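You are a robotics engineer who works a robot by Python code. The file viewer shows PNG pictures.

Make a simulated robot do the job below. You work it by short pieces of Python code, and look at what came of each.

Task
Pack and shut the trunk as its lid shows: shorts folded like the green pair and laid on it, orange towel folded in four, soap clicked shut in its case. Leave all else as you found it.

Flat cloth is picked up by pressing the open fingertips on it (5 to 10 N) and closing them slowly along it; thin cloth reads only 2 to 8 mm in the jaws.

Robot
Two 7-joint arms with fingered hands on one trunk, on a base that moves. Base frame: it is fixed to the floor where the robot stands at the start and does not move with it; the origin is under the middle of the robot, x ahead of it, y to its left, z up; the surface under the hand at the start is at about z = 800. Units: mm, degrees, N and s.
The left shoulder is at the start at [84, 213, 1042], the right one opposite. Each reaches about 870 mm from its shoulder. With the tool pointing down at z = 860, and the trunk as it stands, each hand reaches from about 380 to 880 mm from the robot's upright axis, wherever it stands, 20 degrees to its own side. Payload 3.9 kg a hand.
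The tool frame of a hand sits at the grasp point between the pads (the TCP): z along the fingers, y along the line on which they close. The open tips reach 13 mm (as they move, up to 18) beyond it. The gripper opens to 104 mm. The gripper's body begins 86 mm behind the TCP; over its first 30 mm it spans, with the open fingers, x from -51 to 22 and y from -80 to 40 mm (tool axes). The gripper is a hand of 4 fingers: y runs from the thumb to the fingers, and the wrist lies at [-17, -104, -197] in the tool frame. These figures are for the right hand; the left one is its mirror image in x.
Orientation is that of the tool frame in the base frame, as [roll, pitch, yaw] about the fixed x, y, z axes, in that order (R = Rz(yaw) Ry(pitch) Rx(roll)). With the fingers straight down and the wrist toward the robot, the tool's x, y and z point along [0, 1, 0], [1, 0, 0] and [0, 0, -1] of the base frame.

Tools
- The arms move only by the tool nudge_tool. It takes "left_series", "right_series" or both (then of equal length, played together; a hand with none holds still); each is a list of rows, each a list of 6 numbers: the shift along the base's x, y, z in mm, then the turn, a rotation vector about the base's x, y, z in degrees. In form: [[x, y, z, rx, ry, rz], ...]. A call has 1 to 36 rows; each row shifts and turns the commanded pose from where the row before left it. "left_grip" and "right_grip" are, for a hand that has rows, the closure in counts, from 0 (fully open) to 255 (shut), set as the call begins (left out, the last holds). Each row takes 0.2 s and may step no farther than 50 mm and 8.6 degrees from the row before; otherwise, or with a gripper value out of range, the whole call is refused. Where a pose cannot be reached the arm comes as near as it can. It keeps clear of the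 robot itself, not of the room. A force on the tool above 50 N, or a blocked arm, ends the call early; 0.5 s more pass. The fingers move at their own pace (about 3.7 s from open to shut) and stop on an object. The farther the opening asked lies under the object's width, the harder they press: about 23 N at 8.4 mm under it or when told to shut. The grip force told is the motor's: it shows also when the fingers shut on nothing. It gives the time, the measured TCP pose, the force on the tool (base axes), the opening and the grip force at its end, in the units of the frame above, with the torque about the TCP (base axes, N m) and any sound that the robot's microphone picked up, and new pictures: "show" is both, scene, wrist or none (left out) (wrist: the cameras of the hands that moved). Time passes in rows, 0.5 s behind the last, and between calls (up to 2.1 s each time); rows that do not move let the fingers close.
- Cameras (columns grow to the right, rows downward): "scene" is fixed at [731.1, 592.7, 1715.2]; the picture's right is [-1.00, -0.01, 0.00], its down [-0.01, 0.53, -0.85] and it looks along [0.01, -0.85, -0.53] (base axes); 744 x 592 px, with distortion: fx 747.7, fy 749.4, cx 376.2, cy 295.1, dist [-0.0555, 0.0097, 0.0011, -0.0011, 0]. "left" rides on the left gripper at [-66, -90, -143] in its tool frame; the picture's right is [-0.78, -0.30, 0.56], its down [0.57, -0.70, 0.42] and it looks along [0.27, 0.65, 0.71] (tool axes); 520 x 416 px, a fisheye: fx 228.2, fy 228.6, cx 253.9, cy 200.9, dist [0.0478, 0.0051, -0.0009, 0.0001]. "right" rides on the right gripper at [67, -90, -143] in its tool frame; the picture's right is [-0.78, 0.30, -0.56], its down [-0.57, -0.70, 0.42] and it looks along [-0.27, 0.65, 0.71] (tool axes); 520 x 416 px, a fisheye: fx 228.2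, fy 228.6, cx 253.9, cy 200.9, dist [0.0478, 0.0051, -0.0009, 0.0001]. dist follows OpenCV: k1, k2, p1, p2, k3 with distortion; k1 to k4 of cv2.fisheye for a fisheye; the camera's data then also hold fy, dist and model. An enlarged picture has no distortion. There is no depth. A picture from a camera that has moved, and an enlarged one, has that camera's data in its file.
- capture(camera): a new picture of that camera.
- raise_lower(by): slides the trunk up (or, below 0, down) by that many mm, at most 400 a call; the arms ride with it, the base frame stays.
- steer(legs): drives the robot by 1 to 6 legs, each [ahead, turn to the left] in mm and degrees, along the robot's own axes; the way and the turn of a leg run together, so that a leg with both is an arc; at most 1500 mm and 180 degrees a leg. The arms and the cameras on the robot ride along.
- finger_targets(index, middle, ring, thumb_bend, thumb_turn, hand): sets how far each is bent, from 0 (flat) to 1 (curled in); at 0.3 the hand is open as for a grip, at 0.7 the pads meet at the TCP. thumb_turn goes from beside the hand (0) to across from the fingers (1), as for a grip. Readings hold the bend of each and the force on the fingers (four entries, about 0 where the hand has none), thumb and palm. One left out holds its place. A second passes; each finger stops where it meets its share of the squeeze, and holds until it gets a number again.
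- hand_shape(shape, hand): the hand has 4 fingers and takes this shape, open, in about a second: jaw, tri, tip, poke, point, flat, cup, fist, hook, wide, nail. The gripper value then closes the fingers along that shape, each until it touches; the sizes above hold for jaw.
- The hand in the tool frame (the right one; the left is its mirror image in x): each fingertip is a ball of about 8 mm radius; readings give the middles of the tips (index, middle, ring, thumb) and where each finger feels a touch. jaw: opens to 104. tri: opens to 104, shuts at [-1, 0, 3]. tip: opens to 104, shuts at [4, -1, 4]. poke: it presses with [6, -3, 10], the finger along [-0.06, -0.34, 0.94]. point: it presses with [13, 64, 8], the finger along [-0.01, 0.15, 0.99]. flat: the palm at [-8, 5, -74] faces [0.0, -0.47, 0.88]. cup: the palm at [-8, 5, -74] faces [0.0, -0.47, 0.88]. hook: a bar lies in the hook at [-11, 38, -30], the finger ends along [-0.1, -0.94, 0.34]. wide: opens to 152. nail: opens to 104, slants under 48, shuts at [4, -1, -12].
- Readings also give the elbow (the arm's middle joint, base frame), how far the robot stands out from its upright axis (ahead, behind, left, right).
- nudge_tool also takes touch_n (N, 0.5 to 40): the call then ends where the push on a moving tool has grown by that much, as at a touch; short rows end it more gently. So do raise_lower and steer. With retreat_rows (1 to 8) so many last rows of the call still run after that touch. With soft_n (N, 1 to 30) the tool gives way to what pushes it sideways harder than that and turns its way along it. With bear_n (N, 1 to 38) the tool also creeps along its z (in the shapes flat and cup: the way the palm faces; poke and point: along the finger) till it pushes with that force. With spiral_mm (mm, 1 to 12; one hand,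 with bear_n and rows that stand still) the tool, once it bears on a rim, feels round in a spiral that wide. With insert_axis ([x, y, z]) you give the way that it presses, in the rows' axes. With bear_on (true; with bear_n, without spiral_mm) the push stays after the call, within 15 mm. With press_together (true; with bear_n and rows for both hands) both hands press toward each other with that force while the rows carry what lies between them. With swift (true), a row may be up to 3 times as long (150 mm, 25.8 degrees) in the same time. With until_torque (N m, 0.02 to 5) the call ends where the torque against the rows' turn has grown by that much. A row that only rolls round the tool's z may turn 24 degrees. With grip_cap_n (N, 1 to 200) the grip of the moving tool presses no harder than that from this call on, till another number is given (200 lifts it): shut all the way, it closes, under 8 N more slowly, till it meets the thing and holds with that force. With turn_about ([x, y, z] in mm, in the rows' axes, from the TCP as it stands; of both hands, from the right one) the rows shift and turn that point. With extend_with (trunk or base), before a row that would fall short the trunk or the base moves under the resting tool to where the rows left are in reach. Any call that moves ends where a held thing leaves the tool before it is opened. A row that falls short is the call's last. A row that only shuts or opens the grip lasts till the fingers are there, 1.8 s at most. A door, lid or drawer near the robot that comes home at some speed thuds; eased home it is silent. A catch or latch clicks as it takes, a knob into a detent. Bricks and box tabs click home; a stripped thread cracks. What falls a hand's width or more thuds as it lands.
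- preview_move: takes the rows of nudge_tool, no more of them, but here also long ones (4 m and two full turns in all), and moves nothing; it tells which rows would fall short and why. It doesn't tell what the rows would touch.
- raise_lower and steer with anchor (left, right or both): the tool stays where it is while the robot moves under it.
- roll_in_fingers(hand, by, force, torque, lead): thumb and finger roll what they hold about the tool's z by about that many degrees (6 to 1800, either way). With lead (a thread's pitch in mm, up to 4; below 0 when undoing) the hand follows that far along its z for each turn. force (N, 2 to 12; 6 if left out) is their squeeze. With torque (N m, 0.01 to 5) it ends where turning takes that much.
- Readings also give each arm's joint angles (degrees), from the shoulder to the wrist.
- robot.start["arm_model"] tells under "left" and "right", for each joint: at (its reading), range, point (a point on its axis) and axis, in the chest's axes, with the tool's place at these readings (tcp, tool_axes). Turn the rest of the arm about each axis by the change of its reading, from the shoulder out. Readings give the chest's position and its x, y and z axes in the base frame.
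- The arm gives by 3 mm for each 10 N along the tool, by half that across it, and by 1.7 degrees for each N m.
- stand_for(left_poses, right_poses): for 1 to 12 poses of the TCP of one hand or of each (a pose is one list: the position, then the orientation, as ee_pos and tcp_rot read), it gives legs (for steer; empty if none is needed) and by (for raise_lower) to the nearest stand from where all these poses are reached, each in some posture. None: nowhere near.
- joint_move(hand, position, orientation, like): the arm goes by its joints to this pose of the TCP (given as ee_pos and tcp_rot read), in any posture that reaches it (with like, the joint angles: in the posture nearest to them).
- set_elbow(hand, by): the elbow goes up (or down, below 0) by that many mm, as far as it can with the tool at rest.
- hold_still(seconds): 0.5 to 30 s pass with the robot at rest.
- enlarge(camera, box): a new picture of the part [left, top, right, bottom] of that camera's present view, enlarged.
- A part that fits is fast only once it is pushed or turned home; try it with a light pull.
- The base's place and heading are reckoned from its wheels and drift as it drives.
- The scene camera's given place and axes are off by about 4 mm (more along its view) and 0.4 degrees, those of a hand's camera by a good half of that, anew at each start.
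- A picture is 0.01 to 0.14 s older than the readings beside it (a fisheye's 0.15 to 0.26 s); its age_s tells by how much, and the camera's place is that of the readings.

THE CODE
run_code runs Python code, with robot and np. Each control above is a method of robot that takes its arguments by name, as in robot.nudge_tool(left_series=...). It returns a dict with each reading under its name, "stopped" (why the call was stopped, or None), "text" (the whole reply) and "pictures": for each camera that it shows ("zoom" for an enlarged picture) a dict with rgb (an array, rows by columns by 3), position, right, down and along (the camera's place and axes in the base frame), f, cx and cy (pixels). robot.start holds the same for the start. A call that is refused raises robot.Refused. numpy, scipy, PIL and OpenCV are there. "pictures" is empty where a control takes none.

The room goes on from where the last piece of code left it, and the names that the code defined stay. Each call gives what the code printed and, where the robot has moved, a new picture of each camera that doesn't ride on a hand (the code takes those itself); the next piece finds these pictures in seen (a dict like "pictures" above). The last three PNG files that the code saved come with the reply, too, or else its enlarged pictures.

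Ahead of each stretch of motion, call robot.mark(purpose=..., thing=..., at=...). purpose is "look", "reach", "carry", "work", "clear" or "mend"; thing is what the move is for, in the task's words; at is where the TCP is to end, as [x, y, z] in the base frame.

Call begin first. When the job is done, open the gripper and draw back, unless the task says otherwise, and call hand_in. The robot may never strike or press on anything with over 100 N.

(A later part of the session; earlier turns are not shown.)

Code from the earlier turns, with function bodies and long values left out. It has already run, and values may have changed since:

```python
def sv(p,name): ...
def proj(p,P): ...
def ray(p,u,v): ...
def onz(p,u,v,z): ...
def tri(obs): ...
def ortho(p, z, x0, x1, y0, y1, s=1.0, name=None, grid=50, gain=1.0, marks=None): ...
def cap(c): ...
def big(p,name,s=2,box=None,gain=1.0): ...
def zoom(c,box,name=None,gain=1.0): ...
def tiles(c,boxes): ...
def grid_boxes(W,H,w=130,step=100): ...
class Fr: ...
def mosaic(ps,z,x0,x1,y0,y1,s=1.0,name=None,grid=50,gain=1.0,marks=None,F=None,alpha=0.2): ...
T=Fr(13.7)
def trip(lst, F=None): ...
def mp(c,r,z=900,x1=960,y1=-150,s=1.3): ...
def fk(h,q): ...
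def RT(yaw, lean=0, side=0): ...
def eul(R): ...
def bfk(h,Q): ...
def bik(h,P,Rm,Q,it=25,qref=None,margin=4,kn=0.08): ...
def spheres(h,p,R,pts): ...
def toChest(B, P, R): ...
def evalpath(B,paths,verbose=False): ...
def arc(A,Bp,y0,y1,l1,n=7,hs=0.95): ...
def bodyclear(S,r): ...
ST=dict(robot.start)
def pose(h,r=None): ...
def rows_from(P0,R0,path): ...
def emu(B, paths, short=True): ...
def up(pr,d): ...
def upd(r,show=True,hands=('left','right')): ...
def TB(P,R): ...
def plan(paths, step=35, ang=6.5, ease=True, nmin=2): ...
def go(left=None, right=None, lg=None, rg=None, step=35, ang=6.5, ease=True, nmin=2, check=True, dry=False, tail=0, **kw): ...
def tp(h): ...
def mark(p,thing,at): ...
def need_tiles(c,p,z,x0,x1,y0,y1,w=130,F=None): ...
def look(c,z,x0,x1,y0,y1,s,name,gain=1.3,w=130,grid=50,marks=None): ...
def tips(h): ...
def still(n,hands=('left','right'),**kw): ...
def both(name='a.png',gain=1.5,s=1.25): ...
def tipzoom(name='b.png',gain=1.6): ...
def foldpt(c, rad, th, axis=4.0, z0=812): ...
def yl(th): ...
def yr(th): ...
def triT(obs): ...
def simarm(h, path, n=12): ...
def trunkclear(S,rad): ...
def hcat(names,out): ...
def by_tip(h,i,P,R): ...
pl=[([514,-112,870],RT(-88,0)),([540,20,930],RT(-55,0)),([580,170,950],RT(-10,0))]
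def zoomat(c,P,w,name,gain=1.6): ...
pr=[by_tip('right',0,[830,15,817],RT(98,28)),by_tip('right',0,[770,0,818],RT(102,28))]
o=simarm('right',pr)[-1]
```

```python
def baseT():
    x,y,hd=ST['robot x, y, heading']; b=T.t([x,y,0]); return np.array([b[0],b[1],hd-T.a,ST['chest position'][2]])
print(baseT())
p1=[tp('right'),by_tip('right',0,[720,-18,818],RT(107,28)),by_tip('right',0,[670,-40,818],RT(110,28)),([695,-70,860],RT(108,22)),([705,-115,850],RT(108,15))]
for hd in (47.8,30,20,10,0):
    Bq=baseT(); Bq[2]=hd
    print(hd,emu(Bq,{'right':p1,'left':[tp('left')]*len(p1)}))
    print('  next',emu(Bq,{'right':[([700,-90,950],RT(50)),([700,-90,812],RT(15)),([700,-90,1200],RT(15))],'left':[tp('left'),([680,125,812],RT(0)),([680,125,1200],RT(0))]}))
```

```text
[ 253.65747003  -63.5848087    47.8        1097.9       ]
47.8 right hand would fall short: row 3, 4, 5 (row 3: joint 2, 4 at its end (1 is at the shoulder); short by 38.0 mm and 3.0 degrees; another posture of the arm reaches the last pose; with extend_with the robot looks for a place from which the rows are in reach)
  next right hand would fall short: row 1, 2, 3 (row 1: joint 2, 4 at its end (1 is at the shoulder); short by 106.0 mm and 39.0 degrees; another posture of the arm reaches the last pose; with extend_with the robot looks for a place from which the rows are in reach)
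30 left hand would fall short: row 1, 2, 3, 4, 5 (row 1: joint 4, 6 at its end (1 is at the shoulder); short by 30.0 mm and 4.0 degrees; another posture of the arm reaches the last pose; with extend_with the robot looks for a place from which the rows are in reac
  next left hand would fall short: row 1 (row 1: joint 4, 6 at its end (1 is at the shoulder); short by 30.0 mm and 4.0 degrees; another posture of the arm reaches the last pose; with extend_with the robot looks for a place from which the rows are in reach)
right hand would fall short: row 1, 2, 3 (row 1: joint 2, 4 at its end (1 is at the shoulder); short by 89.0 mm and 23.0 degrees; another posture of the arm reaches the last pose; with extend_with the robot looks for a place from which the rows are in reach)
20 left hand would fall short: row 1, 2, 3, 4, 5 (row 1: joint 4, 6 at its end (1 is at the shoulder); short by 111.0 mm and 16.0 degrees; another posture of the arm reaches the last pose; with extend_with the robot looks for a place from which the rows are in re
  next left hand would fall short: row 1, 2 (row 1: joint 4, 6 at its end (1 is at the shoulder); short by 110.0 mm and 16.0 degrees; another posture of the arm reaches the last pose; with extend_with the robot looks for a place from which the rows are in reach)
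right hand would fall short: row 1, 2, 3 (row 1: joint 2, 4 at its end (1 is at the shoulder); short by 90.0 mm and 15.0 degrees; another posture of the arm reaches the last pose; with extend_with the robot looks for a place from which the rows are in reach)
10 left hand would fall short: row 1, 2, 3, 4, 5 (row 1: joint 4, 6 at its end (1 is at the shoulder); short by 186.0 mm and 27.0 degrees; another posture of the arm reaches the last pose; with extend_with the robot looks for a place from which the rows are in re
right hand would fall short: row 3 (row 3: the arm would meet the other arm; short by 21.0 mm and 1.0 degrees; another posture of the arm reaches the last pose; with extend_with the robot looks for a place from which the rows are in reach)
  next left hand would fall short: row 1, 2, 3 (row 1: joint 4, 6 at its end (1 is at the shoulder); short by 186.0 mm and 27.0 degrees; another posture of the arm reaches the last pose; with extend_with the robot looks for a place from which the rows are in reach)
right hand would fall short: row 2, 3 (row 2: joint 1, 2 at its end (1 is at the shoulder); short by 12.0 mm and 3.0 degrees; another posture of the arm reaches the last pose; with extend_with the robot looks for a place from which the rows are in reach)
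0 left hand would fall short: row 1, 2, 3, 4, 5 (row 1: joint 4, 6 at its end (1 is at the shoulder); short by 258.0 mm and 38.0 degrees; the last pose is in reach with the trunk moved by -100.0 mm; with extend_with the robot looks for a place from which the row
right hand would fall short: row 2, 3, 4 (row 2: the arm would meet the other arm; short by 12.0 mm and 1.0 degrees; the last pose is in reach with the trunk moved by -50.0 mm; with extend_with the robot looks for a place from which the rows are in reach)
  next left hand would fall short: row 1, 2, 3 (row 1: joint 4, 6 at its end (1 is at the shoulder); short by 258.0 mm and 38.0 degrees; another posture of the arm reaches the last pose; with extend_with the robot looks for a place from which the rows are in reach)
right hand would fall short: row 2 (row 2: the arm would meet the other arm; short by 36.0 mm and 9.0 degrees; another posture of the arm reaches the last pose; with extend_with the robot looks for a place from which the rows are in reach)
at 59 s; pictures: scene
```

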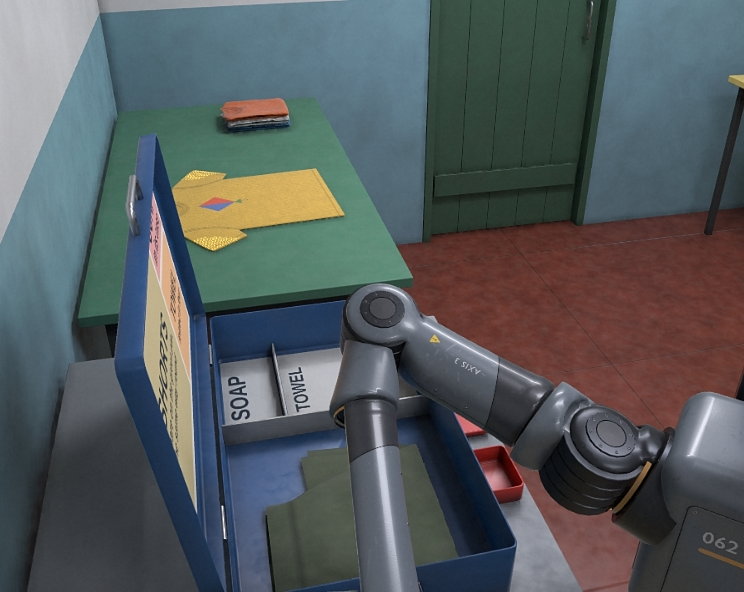

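```python
def drive(Bq,legs):
    u,v,h,z=Bq
    for d,a in legs:
        if abs(a)<1e-6: u+=d*np.cos(np.radians(h)); v+=d*np.sin(np.radians(h))
        else:
            r=d/np.radians(a); u+=r*(np.sin(np.radians(h+a))-np.sin(np.radians(h))); v-=r*(np.cos(np.radians(h+a))-np.cos(np.radians(h)))
        h+=a
    return np.array([u,v,h,z])
for leg in ([-130,-30],[-170,-28],[-200,-25]):
    Bq=drive(baseT(),[leg]); print(leg,Bq.round())
    print(emu(Bq,{'right':p1+[([700,-90,900],RT(60)),([700,-90,812],RT(17)),([700,-90,1200],RT(17))],'left':[tp('left')]*len(p1)+[tp('left'),([680,125,812],RT(-3)),([680,125,1200],RT(-3))]}))
```

```text
[-130, -30] [ 146. -133.   18. 1098.]
every row is in reach
[-170, -28] [ 114. -157.   20. 1098.]
every row is in reach
[-200, -25] [  92. -178.   23. 1098.]
every row is in reach
at 59 s; pictures: scene
```

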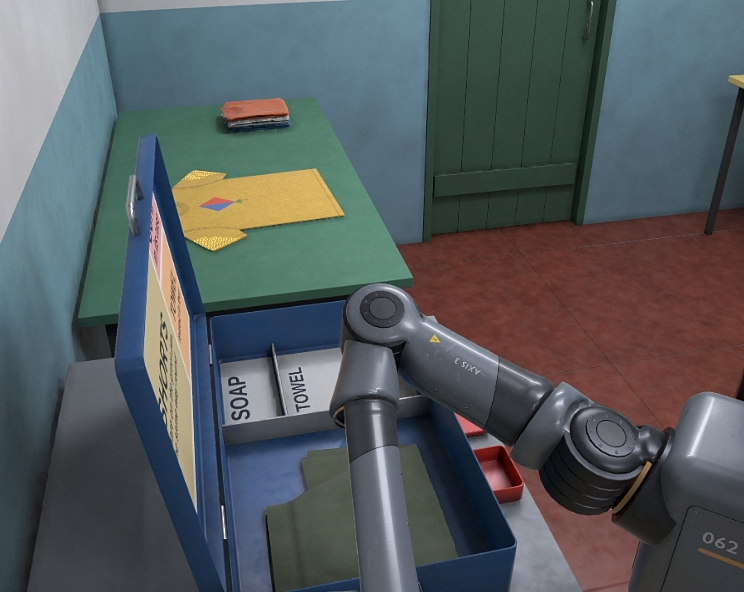

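```python
mark('mend','shorts',tp('right')[0])
upd(robot.steer(legs=[[-140,-30]],anchor='both'))
print(baseT(),tips('right').round())
l,r=both('b.png',1.6)
PL=look('left',808,420,1020,-220,250,1.3,'t1.png',gain=1.5,marks=tips('right'))
PR=look('right',808,420,1020,-220,250,1.3,'t2.png',gain=1.6,marks=tips('right'))
hcat(['t1.png','t2.png'],'a.png')
```

```text
t 63.7 stopped: None | base [173.0, -102.1, 32.0] chest z 1099.0
  left T [579.2 167.1 949.6] yaw -10.5 z [-0. -0. -1.] F [0.5, -0.3, 0.3] open 51.5 grip 0.1 q [ 80.  92. -78. 138.  72. -49.  45.] elb [ 176.  377. 1185.]
  right T [785.4 -28.1 837.3] yaw 102.2 z [ 0.1  -0.46 -0.88] F [0.3, -0.2, -0.5] open 51.3 grip 0.1 q [ 91.  35. -92.  67. 109. -69. -39.] elb [ 581. -287. 1142.]
[ 143.89682305 -140.16816442   18.3        1099.        ] [[769.  -3. 818.]
 [790.   2. 818.]
 [810.   7. 823.]
 [792. -60. 851.]]
at 64 s; pictures: scene, b.png, a.png
```

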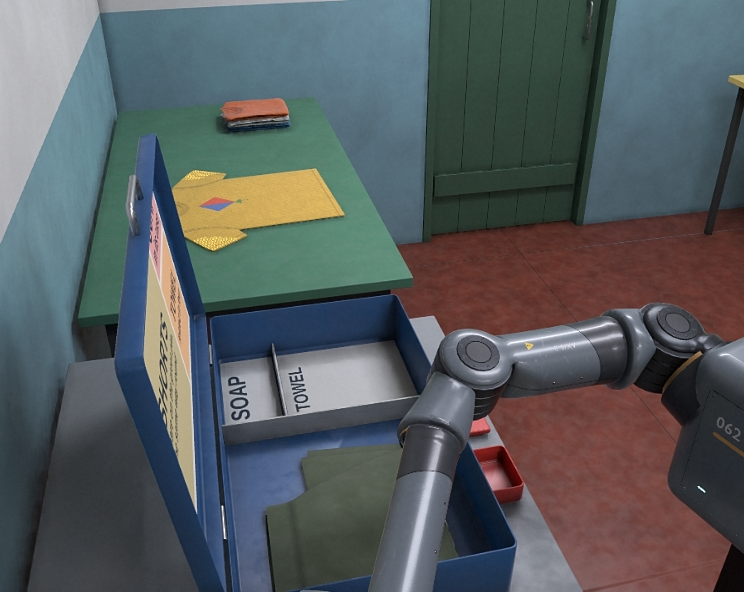

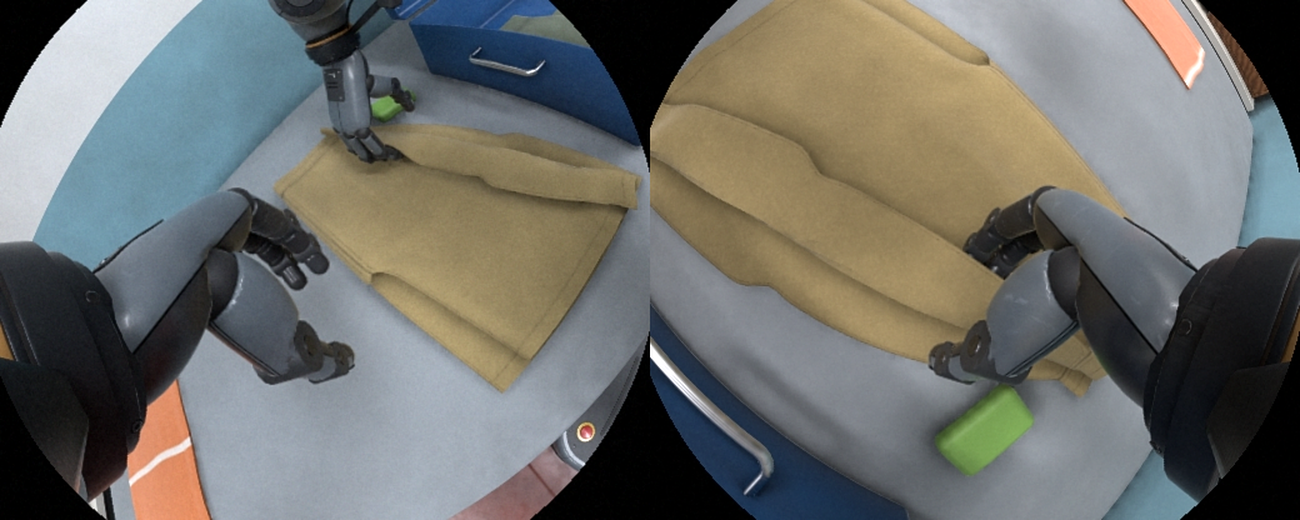

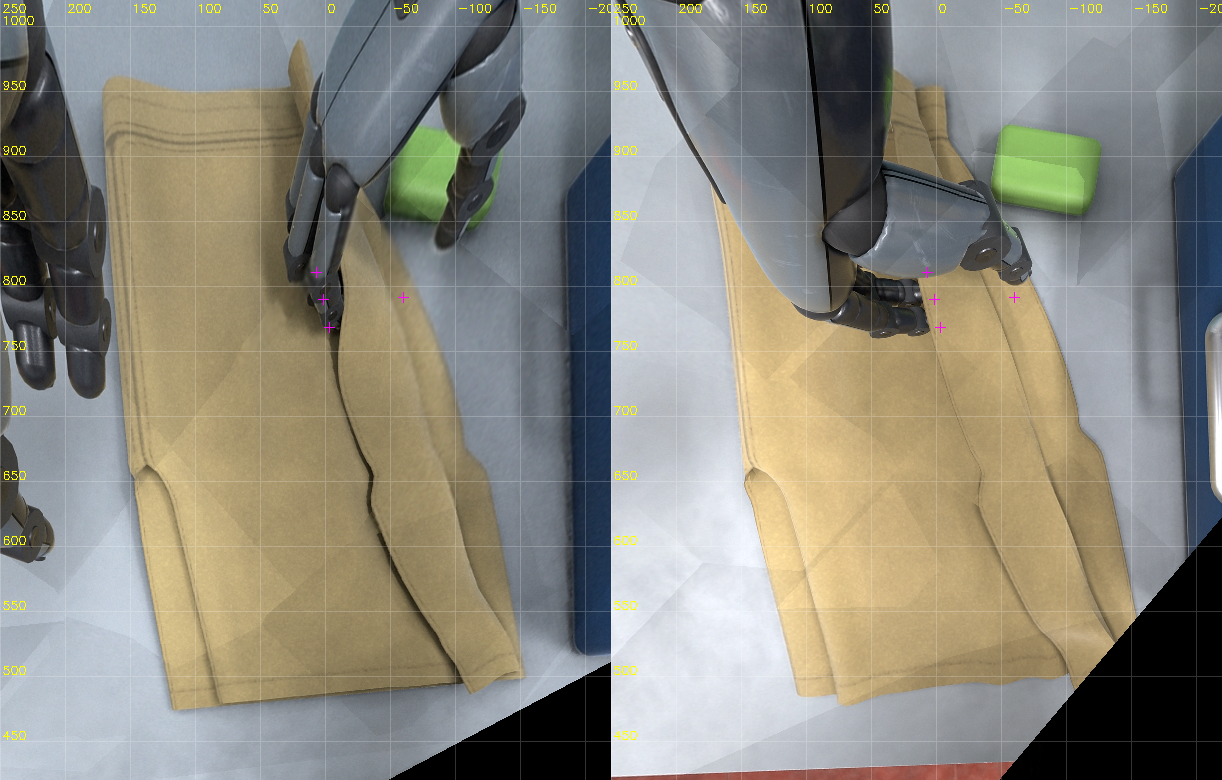

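```python
pr=[by_tip('right',0,[725,-24,817],RT(106,28)),by_tip('right',0,[675,-50,817],RT(108,28))]
mark('mend','shorts',pr[-1][0])
go(right=pr,step=10,tail=2)
print(tips('right').round())
l,r=both('b.png',1.6)
zoomat('left',[690,-50,815],150,'t1.png'); zoomat('right',[670,-45,815],230,'t2.png'); hcat(['t1.png','t2.png'],'c.png')
```

```text
t 66.8 stopped: None | base [173.0, -102.1, 32.0] chest z 1098.7
  right T [694.3 -72.2 835.9] yaw 107.5 z [ 0.14 -0.44 -0.89] F [0.3, 0.1, -0.6] open 51.3 grip 0.0 q [ 93.  54. -96. 102. 104. -62. -28.] elb [ 573. -372. 1173.]
  + left_mean force : [0.26, -0.23, 0.39]
  + right_mean force : [0.13, 0.01, -0.54]
  + right joints allow a turn about the tool's z of : [190.0, -120.0]
[[ 675.  -49.  817.]
 [ 696.  -42.  817.]
 [ 716.  -35.  821.]
 [ 704. -103.  850.]]
at 67 s; pictures: scene, b.png, c.png
```

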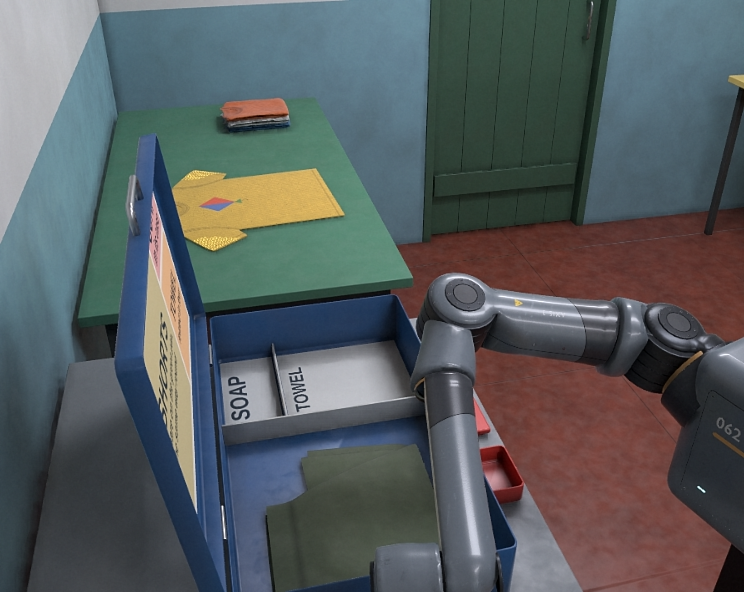

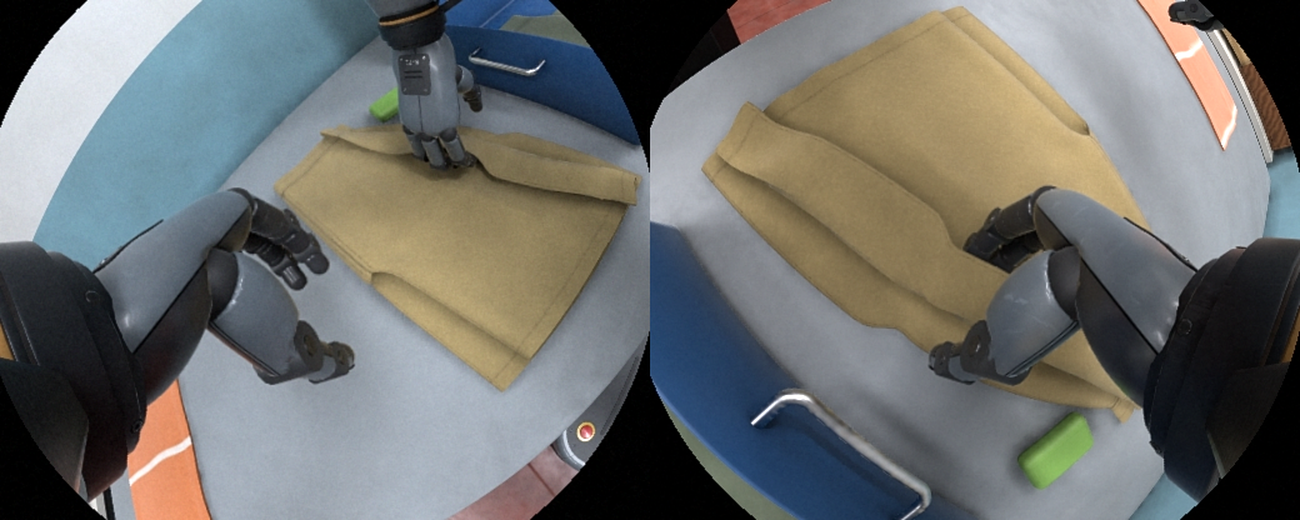

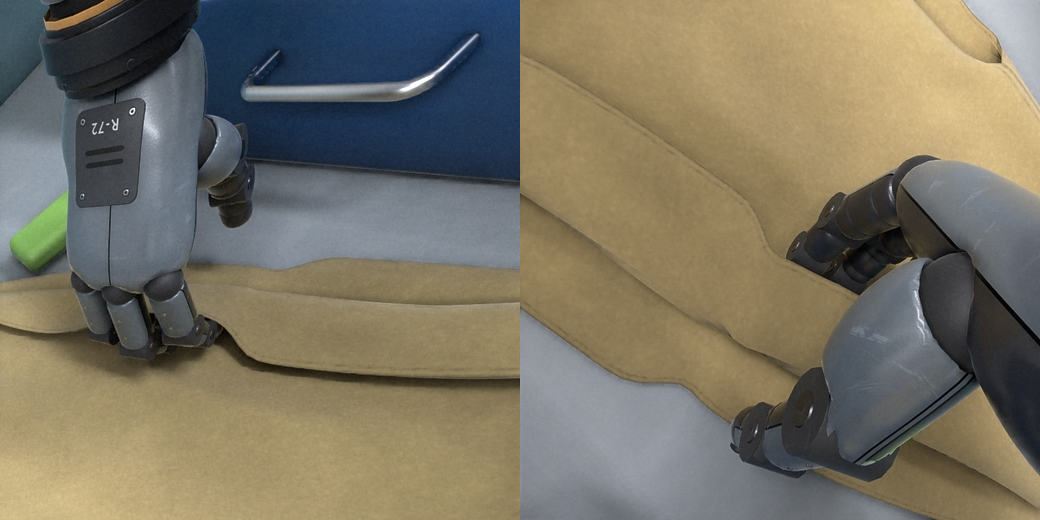

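```python
P,R=tp('right')
mark('mend','shorts',[702,-112,838])
go(right=(P+[2,-8,-2],RT(108,24)),rg=255,nmin=9,ease=False)
print(tips('right').round())
zoomat('left',[690,-70,825],150,'t1.png'); zoomat('right',[680,-75,825],230,'t2.png'); hcat(['t1.png','t2.png'],'c.png')
```

```text
t 69.1 stopped: None | base [173.0, -102.1, 32.0] chest z 1098.7
  right T [695.7 -81.  834.1] yaw 108.3 z [ 0.12 -0.39 -0.91] F [0.3, 0.0, -0.5] open 0.0 grip 4.2 q [ 91.  57. -94. 103. 105. -60. -32.] elb [ 570. -389. 1169.]
  + right joints allow a turn about the tool's z of : [180.0, -150.0]
[[689. -80. 828.]
 [706. -77. 828.]
 [722. -72. 834.]
 [700. -91. 834.]]
at 69 s; pictures: scene, c.png
```

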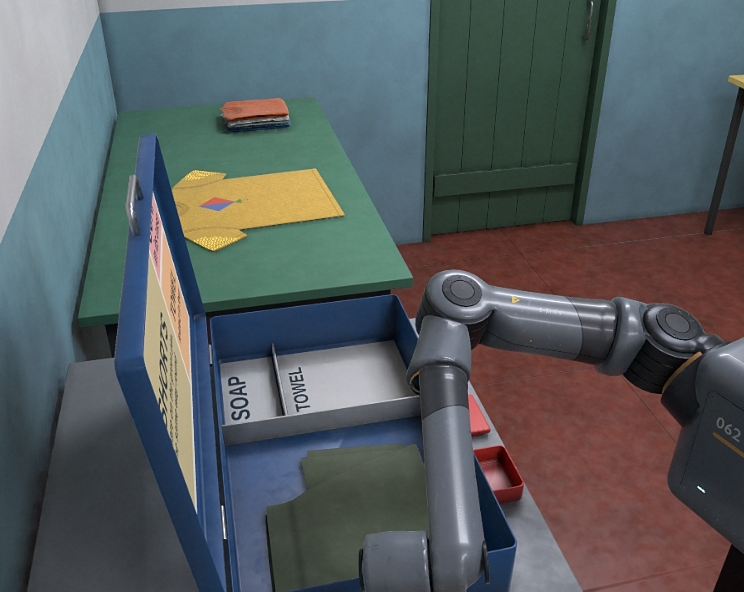

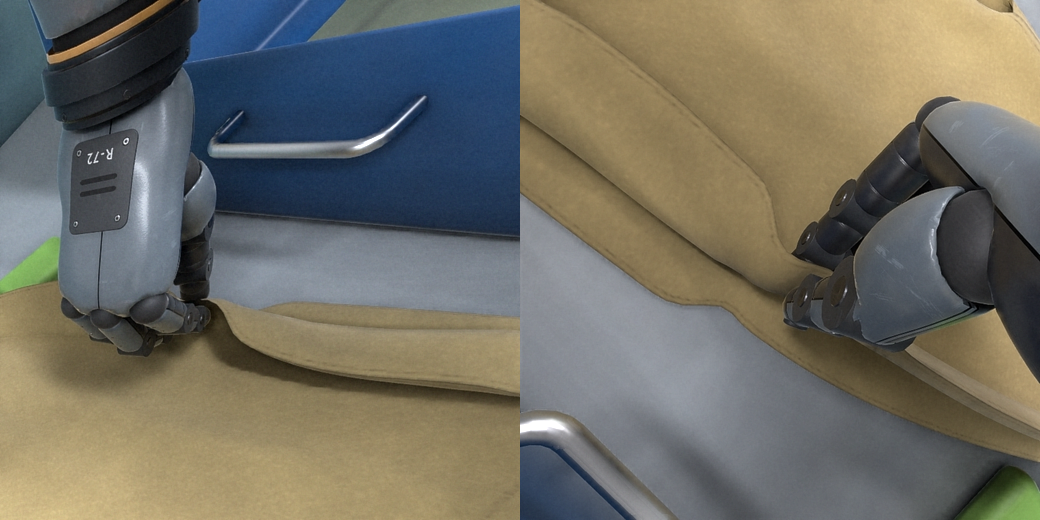

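```python
mark('mend','shorts',[703,-110,826])
go(right=[([699,-96,834],RT(108,15)),([703,-110,827],RT(108,5))],step=8,ang=4,tail=2)
l,r=both('b.png',1.6)
PL=look('left',808,420,1020,-220,250,1.3,'t1.png',gain=1.5,marks=tips('right'))
PR=look('right',808,420,1020,-220,250,1.3,'t2.png',gain=1.6,marks=tips('right'))
hcat(['t1.png','t2.png'],'a.png')
```

```text
t 71.7 stopped: None | base [173.0, -102.1, 32.0] chest z 1099.2
  right T [ 703.3 -109.5  827.2] yaw 108.1 z [ 0.04 -0.08 -1.  ] F [-0.4, 0.6, -0.1] open 0.0 grip 22.4 q [ 81.  69. -86. 104. 120. -51. -52.] elb [ 548. -456. 1148.]
  + left_mean force : [0.18, -0.05, 0.14]
  + right_mean force : [-0.33, 0.78, 0.02]
  + right joints allow a turn about the tool's z of : [30.0, -150.0]
at 72 s; pictures: scene, b.png, a.png
```

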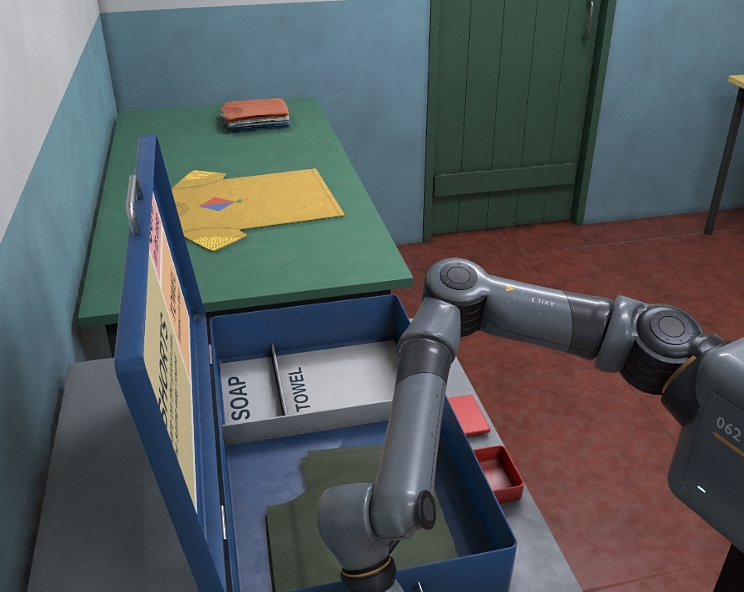

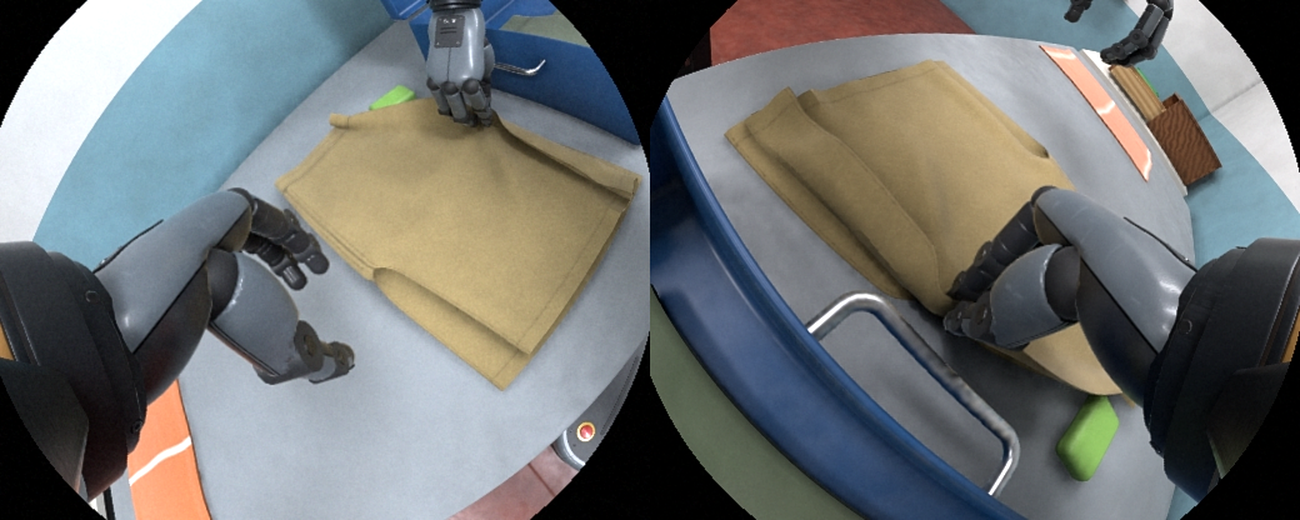

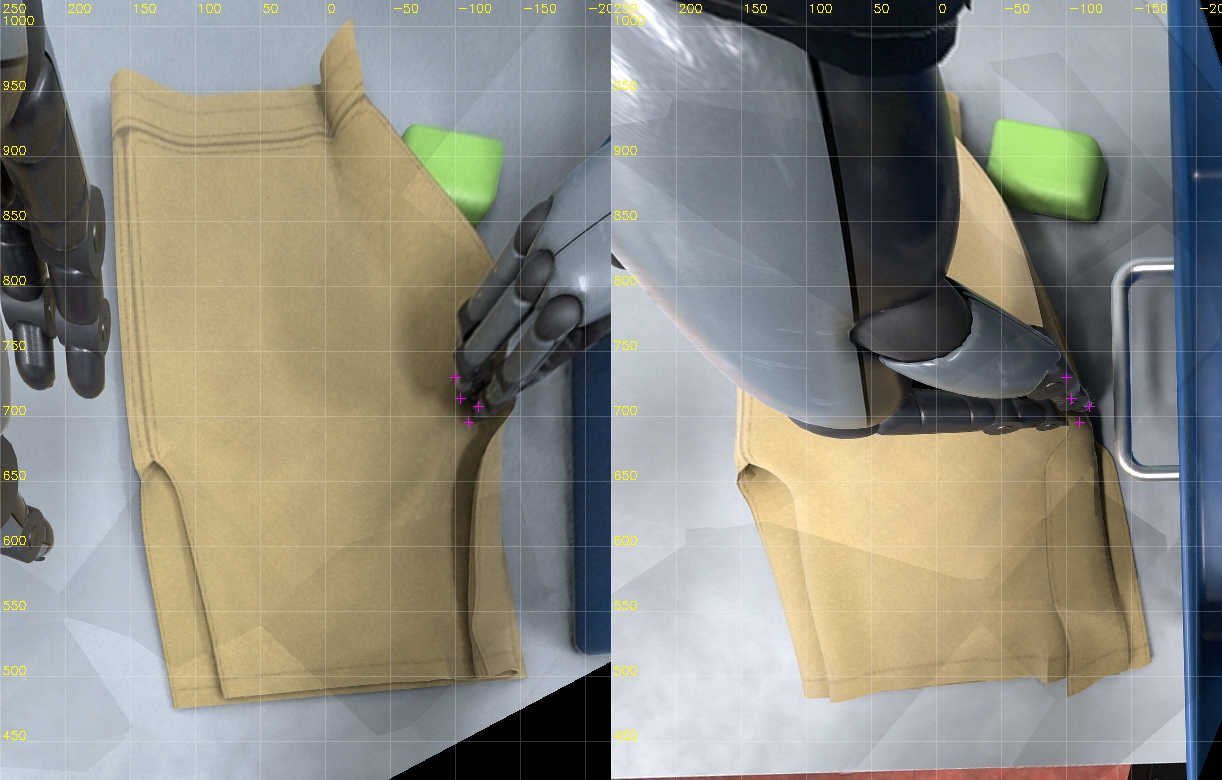

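```python
pr=[([698,-110,829],RT(106,16)),([640,-124,829],RT(104,24)),([570,-146,829],RT(104,24)),([505,-164,829],RT(102,24)),([455,-172,832],RT(100,24))]
for o in simarm('right',pr): print(trunkclear(o[2],o[3]),o[0],o[1])
go(right=pr,dry=True)
mark('mend','shorts',pr[-1][0])
go(right=pr[:1],rg=200,nmin=4,ease=False)
go(right=pr[1:3],step=12,tail=2)
l,r=both('b.png',1.6)
zoomat('left',[570,-140,825],170,'t1.png'); zoomat('right',[550,-140,825],230,'t2.png'); hcat(['t1.png','t2.png'],'c.png')
```

```text
(np.float64(61.0), np.float64(150.0)) [ 87.  66. -93. 108. 109. -54. -37.] 0.0
(np.float64(63.0), np.float64(218.0)) [ 93.  69. -99. 122.  99. -55. -19.] 0.0
(np.float64(45.0), np.float64(282.0)) [  94.   77. -102.  138.   91.  -53.   -9.] 0.0
(np.float64(39.0), np.float64(344.0)) [ 150.   33. -146.  140.  163.   -8.  -52.] 48.0
(np.float64(39.0), np.float64(364.0)) [ 150.   32. -143.  143.  163.   -8.  -40.] 45.0
PREVIEW 11 rows: right hand would fall short: row 9, 10, 11 (row 9: joint 4, 6 at its end (1 is at the shoulder); short by 23.0 mm and 1.0 degrees; another posture of the arm reaches the last pose; with extend_with the robot looks for a place from which the rows are in reach)
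t 72.9 stopped: None | base [173.0, -102.1, 32.0] chest z 1099.2
  right T [ 697.5 -110.8  829. ] yaw 105.9 z [ 0.07 -0.27 -0.96] F [0.1, -0.2, -0.3] open 25.1 grip 0.0 q [ 86.  66. -91. 106. 110. -55. -38.] elb [ 555. -436. 1162.]
  + right joints allow a turn about the tool's z of : [180.0, -150.0]
t 76.2 stopped: None | base [173.0, -102.1, 32.0] chest z 1098.7
  right T [ 569.8 -146.   829.4] yaw 104.0 z [ 0.1  -0.39 -0.91] F [0.0, 0.1, -0.3] open 24.9 grip 0.0 q [  92.   76. -100.  137.   91.  -54.  -10.] elb [ 526. -476. 1189.]
  + left_mean force : [0.16, 0.26, -0.05]
  + right_mean force : [0.0, 0.08, -0.29]
  + right joints allow a turn about the tool's z of : [20.0, -190.0]
at 76 s; pictures: scene, b.png, c.png
```

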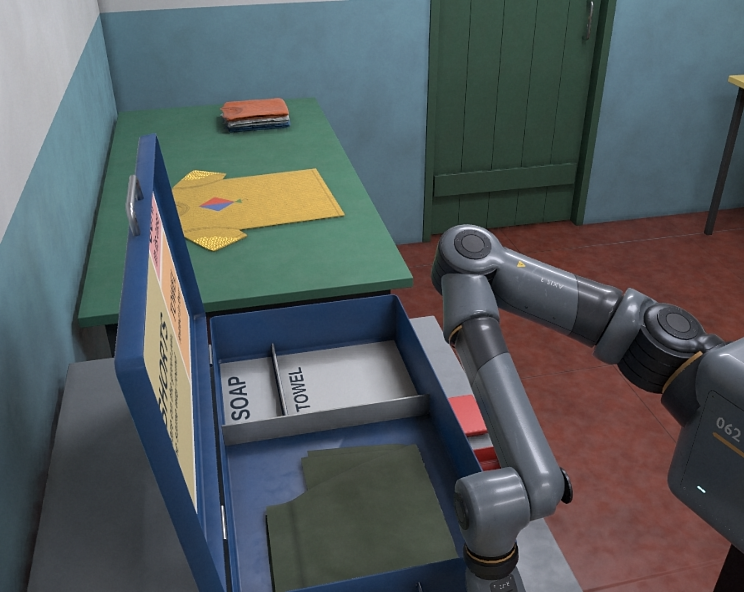

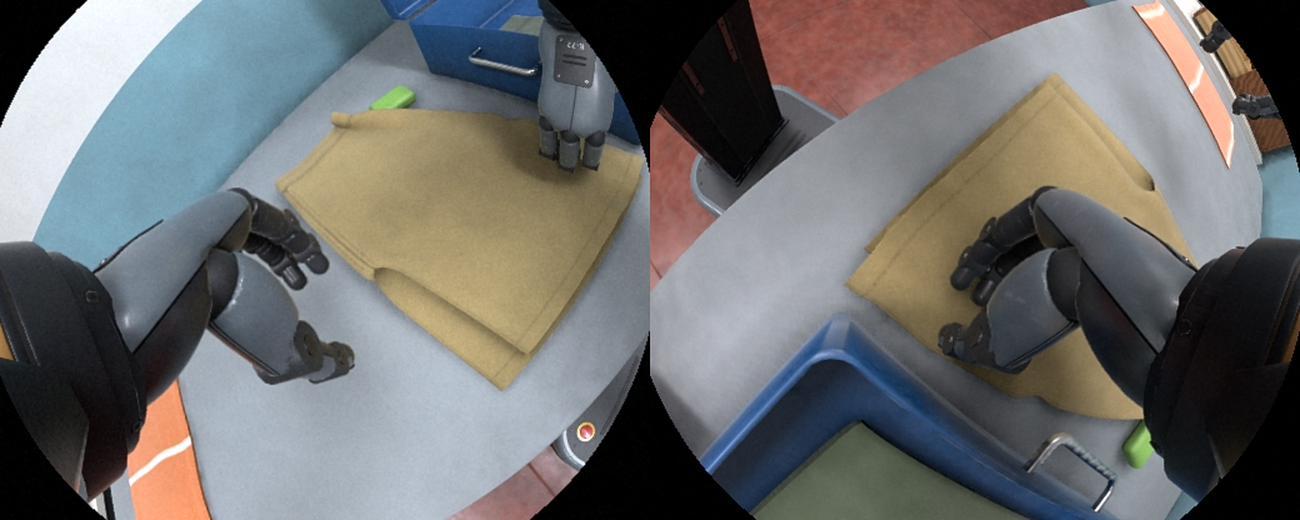

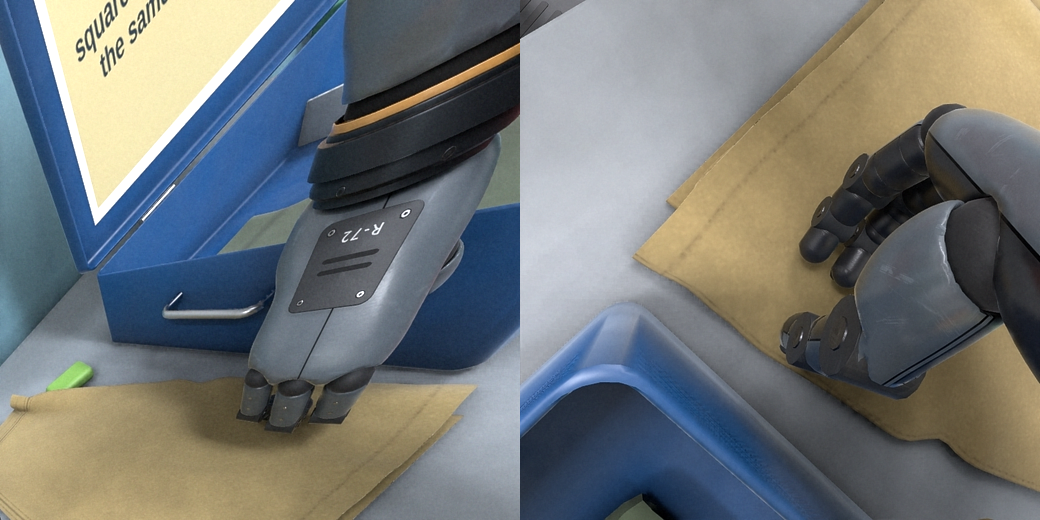

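```python
zoomat('left',[930,10,815],50,'t1.png'); zoomat('left',[930,160,810],60,'t2.png'); hcat(['t1.png','t2.png'],'c.png')
PL=look('left',806,420,1020,-220,250,1.3,'t1.png',gain=1.5)
PR=look('right',806,420,1020,-220,250,1.3,'t2.png',gain=1.6)
hcat(['t1.png','t2.png'],'a.png')
```

```text
at 76 s; pictures: c.png, a.png
```

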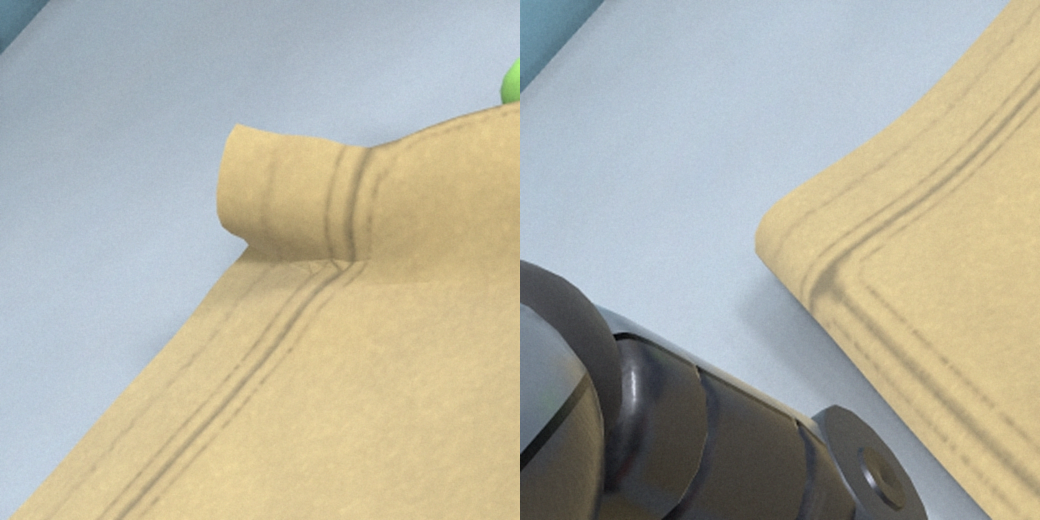

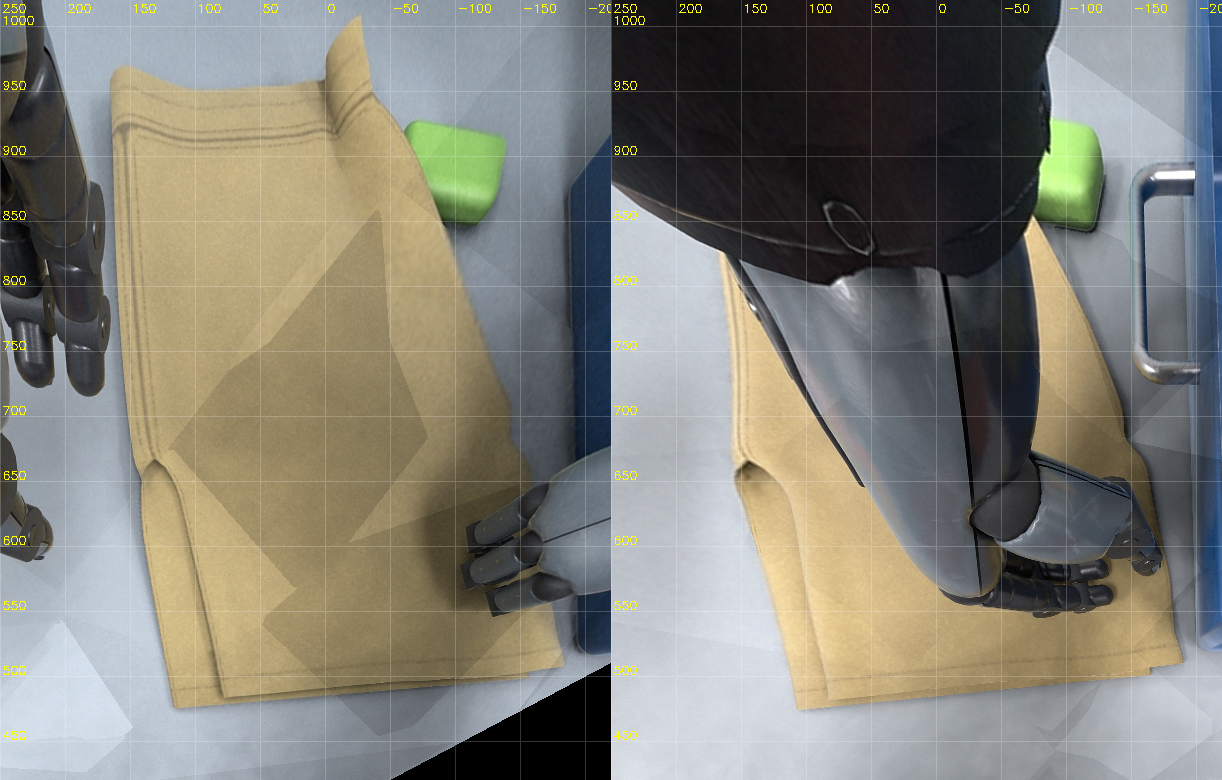

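```python
GL=np.array([689,108,813.]); GR=np.array([704,-82,813.])
pl=[([610,160,935],RT(-8)),([660,130,900],RT(-5)),([689,108,862],RT(-3))]
pr=[([590,-135,880],RT(95,15)),([660,-105,905],RT(50,5)),([704,-82,862],RT(13))]
for o in simarm('right',pr): print(trunkclear(o[2],o[3]),o[0],o[1])
mark('reach','shorts',GR)
go(left=pl,right=pr,lg=142,rg=142,tail=2)
PL=look('left',804,420,1020,-220,250,1.3,'t1.png',gain=1.5,marks=np.vstack([tips('left'),tips('right')]))
PR=look('right',804,420,1020,-220,250,1.3,'t2.png',gain=1.6,marks=np.vstack([tips('left'),tips('right')]))
hcat(['t1.png','t2.png'],'a.png'); both('b.png');
```

```text
(np.float64(55.0), np.float64(263.0)) [ 94.  84. -95. 137. 100. -50.  -9.] 0.0
(np.float64(73.0), np.float64(211.0)) [ 95.  85. -99. 136.  69. -45.  49.] 0.0
(np.float64(75.0), np.float64(183.0)) [  89.   70. -101.  129.   45.  -64.   99.] 0.0
t 80.2 stopped: None | base [173.0, -102.1, 32.0] chest z 1100.0
  left T [688.6 108.1 861.9] yaw -3.0 z [-0. -0. -1.] F [-0.2, 0.2, -0.3] open 46.2 grip 0.1 q [ 76.  62. -84. 115.  52. -53.  64.] elb [ 311.  342. 1120.]
  right T [703.4 -81.3 861.2] yaw 12.9 z [ 0. -0. -1.] F [0.1, -0.3, 0.2] open 46.0 grip 0.0 q [ 87.  69. -99. 127.  45. -65.  98.] elb [ 547. -450. 1165.]
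  + left_mean force : [-0.21, 0.27, -0.14]
  + right_mean force : [0.08, -0.17, 0.17]
  + left joints allow a turn about the tool's z of : [200.0, -60.0]
  + right joints allow a turn about the tool's z of : [90.0, -50.0]
at 80 s; pictures: scene, a.png, b.png
```

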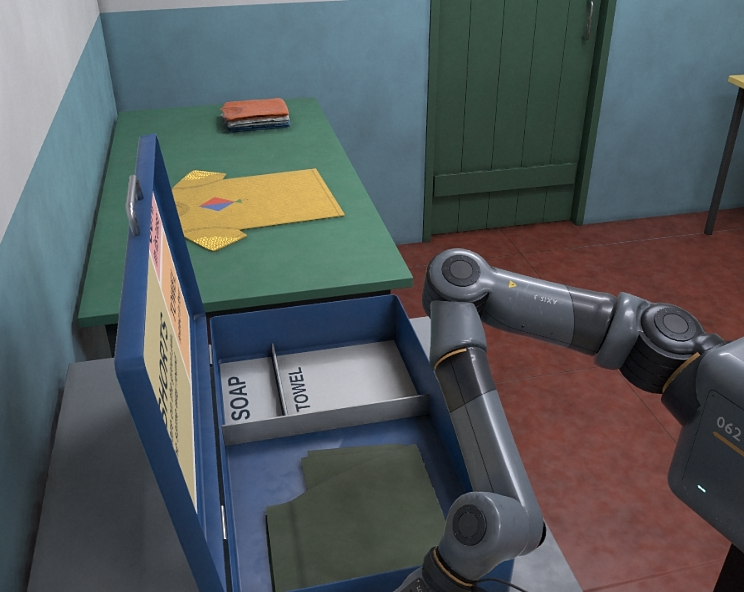

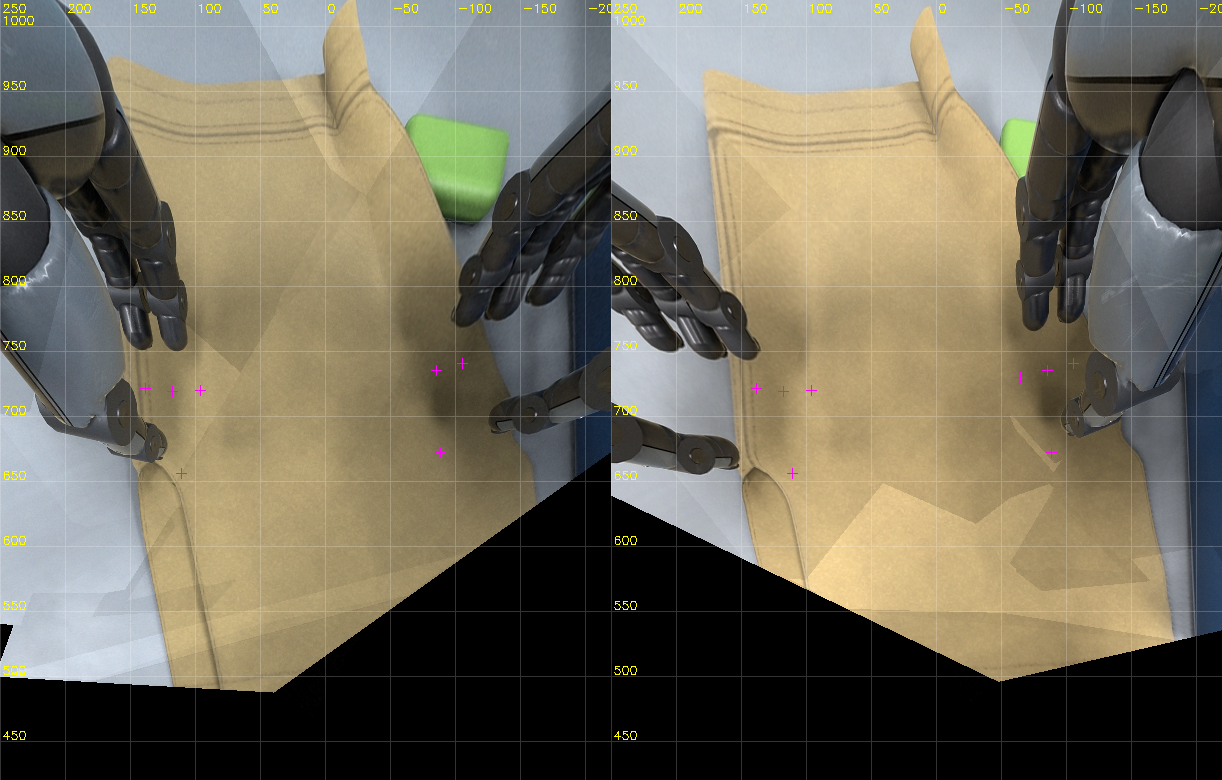

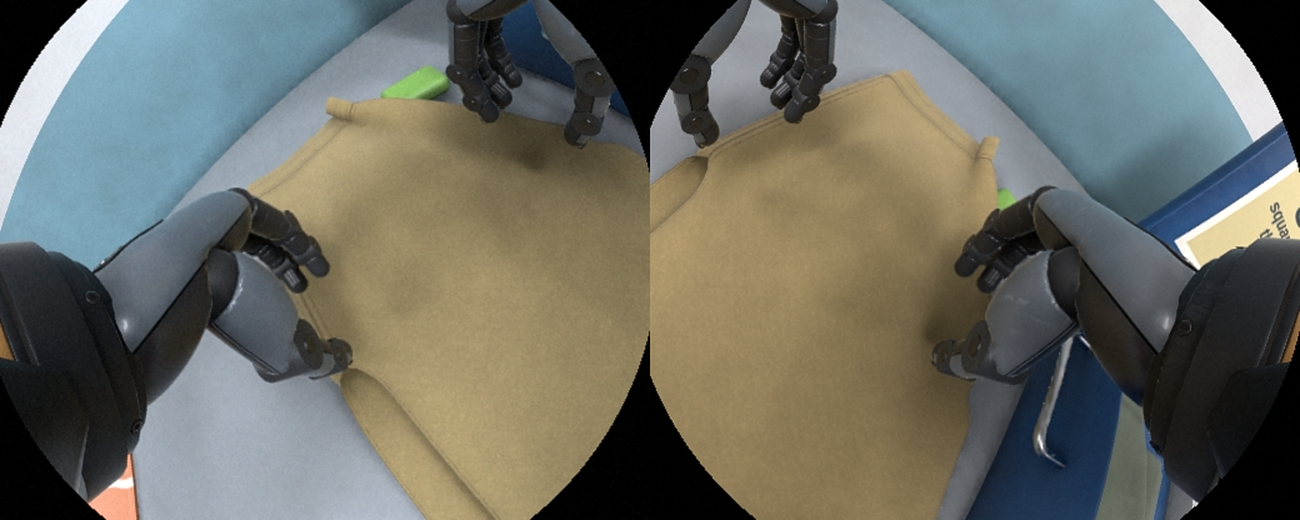

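```python
GL=np.array([693,101,813.]); GR=np.array([707,-84,813.])
mark('reach','shorts',GR)
go(left=([693,101,822],RT(-3)),right=([707,-84,822],RT(13)),lg=124,rg=124,step=15)
r=still(6,bear_n=8)
mark('work','shorts',GR)
r=still(11,bear_n=8,left_grip=255,right_grip=255)
tipzoom('c.png'); both('b.png');
```

```text
t 81.6 stopped: None | base [173.0, -102.1, 32.0] chest z 1100.0
  left T [693.4 101.2 821.6] yaw -3.0 z [-0. -0. -1.] F [0.0, 0.0, 0.0] open 52.1 grip 0.0 q [ 72.  58. -86. 111.  46. -51.  66.] elb [ 321.  336. 1096.]
  right T [707.9 -84.8 821.7] yaw 13.0 z [ 0. -0. -1.] F [0.0, -0.2, 0.2] open 52.8 grip 0.1 q [  82.   66. -101.  124.   39.  -63.  100.] elb [ 552. -446. 1144.]
  + left joints allow a turn about the tool's z of : [150.0, -50.0]
  + right joints allow a turn about the tool's z of : [90.0, -50.0]
t 83.3 stopped: None | base [173.0, -102.1, 32.0] chest z 1100.1
  left T [693.7 100.8 813.3] yaw -2.9 z [ 0.01 -0.   -1.  ] F [-0.1, 1.2, 8.0] open 53.0 grip 0.1 q [ 71.  57. -86. 110.  44. -50.  67.] elb [ 321.  334. 1089.]
  right T [707.6 -84.  812.1] yaw 13.0 z [ 0.  0. -1.] F [0.8, -0.5, 8.8] open 53.4 grip 0.1 q [  81.   66. -101.  123.   37.  -62.  101.] elb [ 553. -445. 1137.]
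  + left_mean force : [0.35, 0.77, 4.34]
  + right_mean force : [0.38, -0.21, 3.99]
  + left joints allow a turn about the tool's z of : [140.0, -50.0]
  + right joints allow a turn about the tool's z of : [70.0, -50.0]
t 88.5 stopped: None | base [173.0, -102.1, 32.0] chest z 1100.1
  left T [693.7  98.4 814.3] yaw -3.1 z [ 0. -0. -1.] F [0.9, -2.2, 7.7] open 2.7 grip 22.2 q [ 72.  57. -86. 110.  44. -51.  67.] elb [ 322.  334. 1089.]
  right T [707.2 -83.  813.1] yaw 13.1 z [ 0.01  0.   -1.  ] F [0.9, 3.4, 7.8] open 0.0 grip 23.0 q [  81.   66. -101.  123.   37.  -62.  101.] elb [ 553. -445. 1136.]
  + left_mean force : [1.27, -2.64, 8.02]
  + right_mean force : [0.49, 3.25, 7.93]
  + left joints allow a turn about the tool's z of : [140.0, -50.0]
  + right joints allow a turn about the tool's z of : [70.0, -50.0]
at 89 s; pictures: scene, c.png, b.png
```

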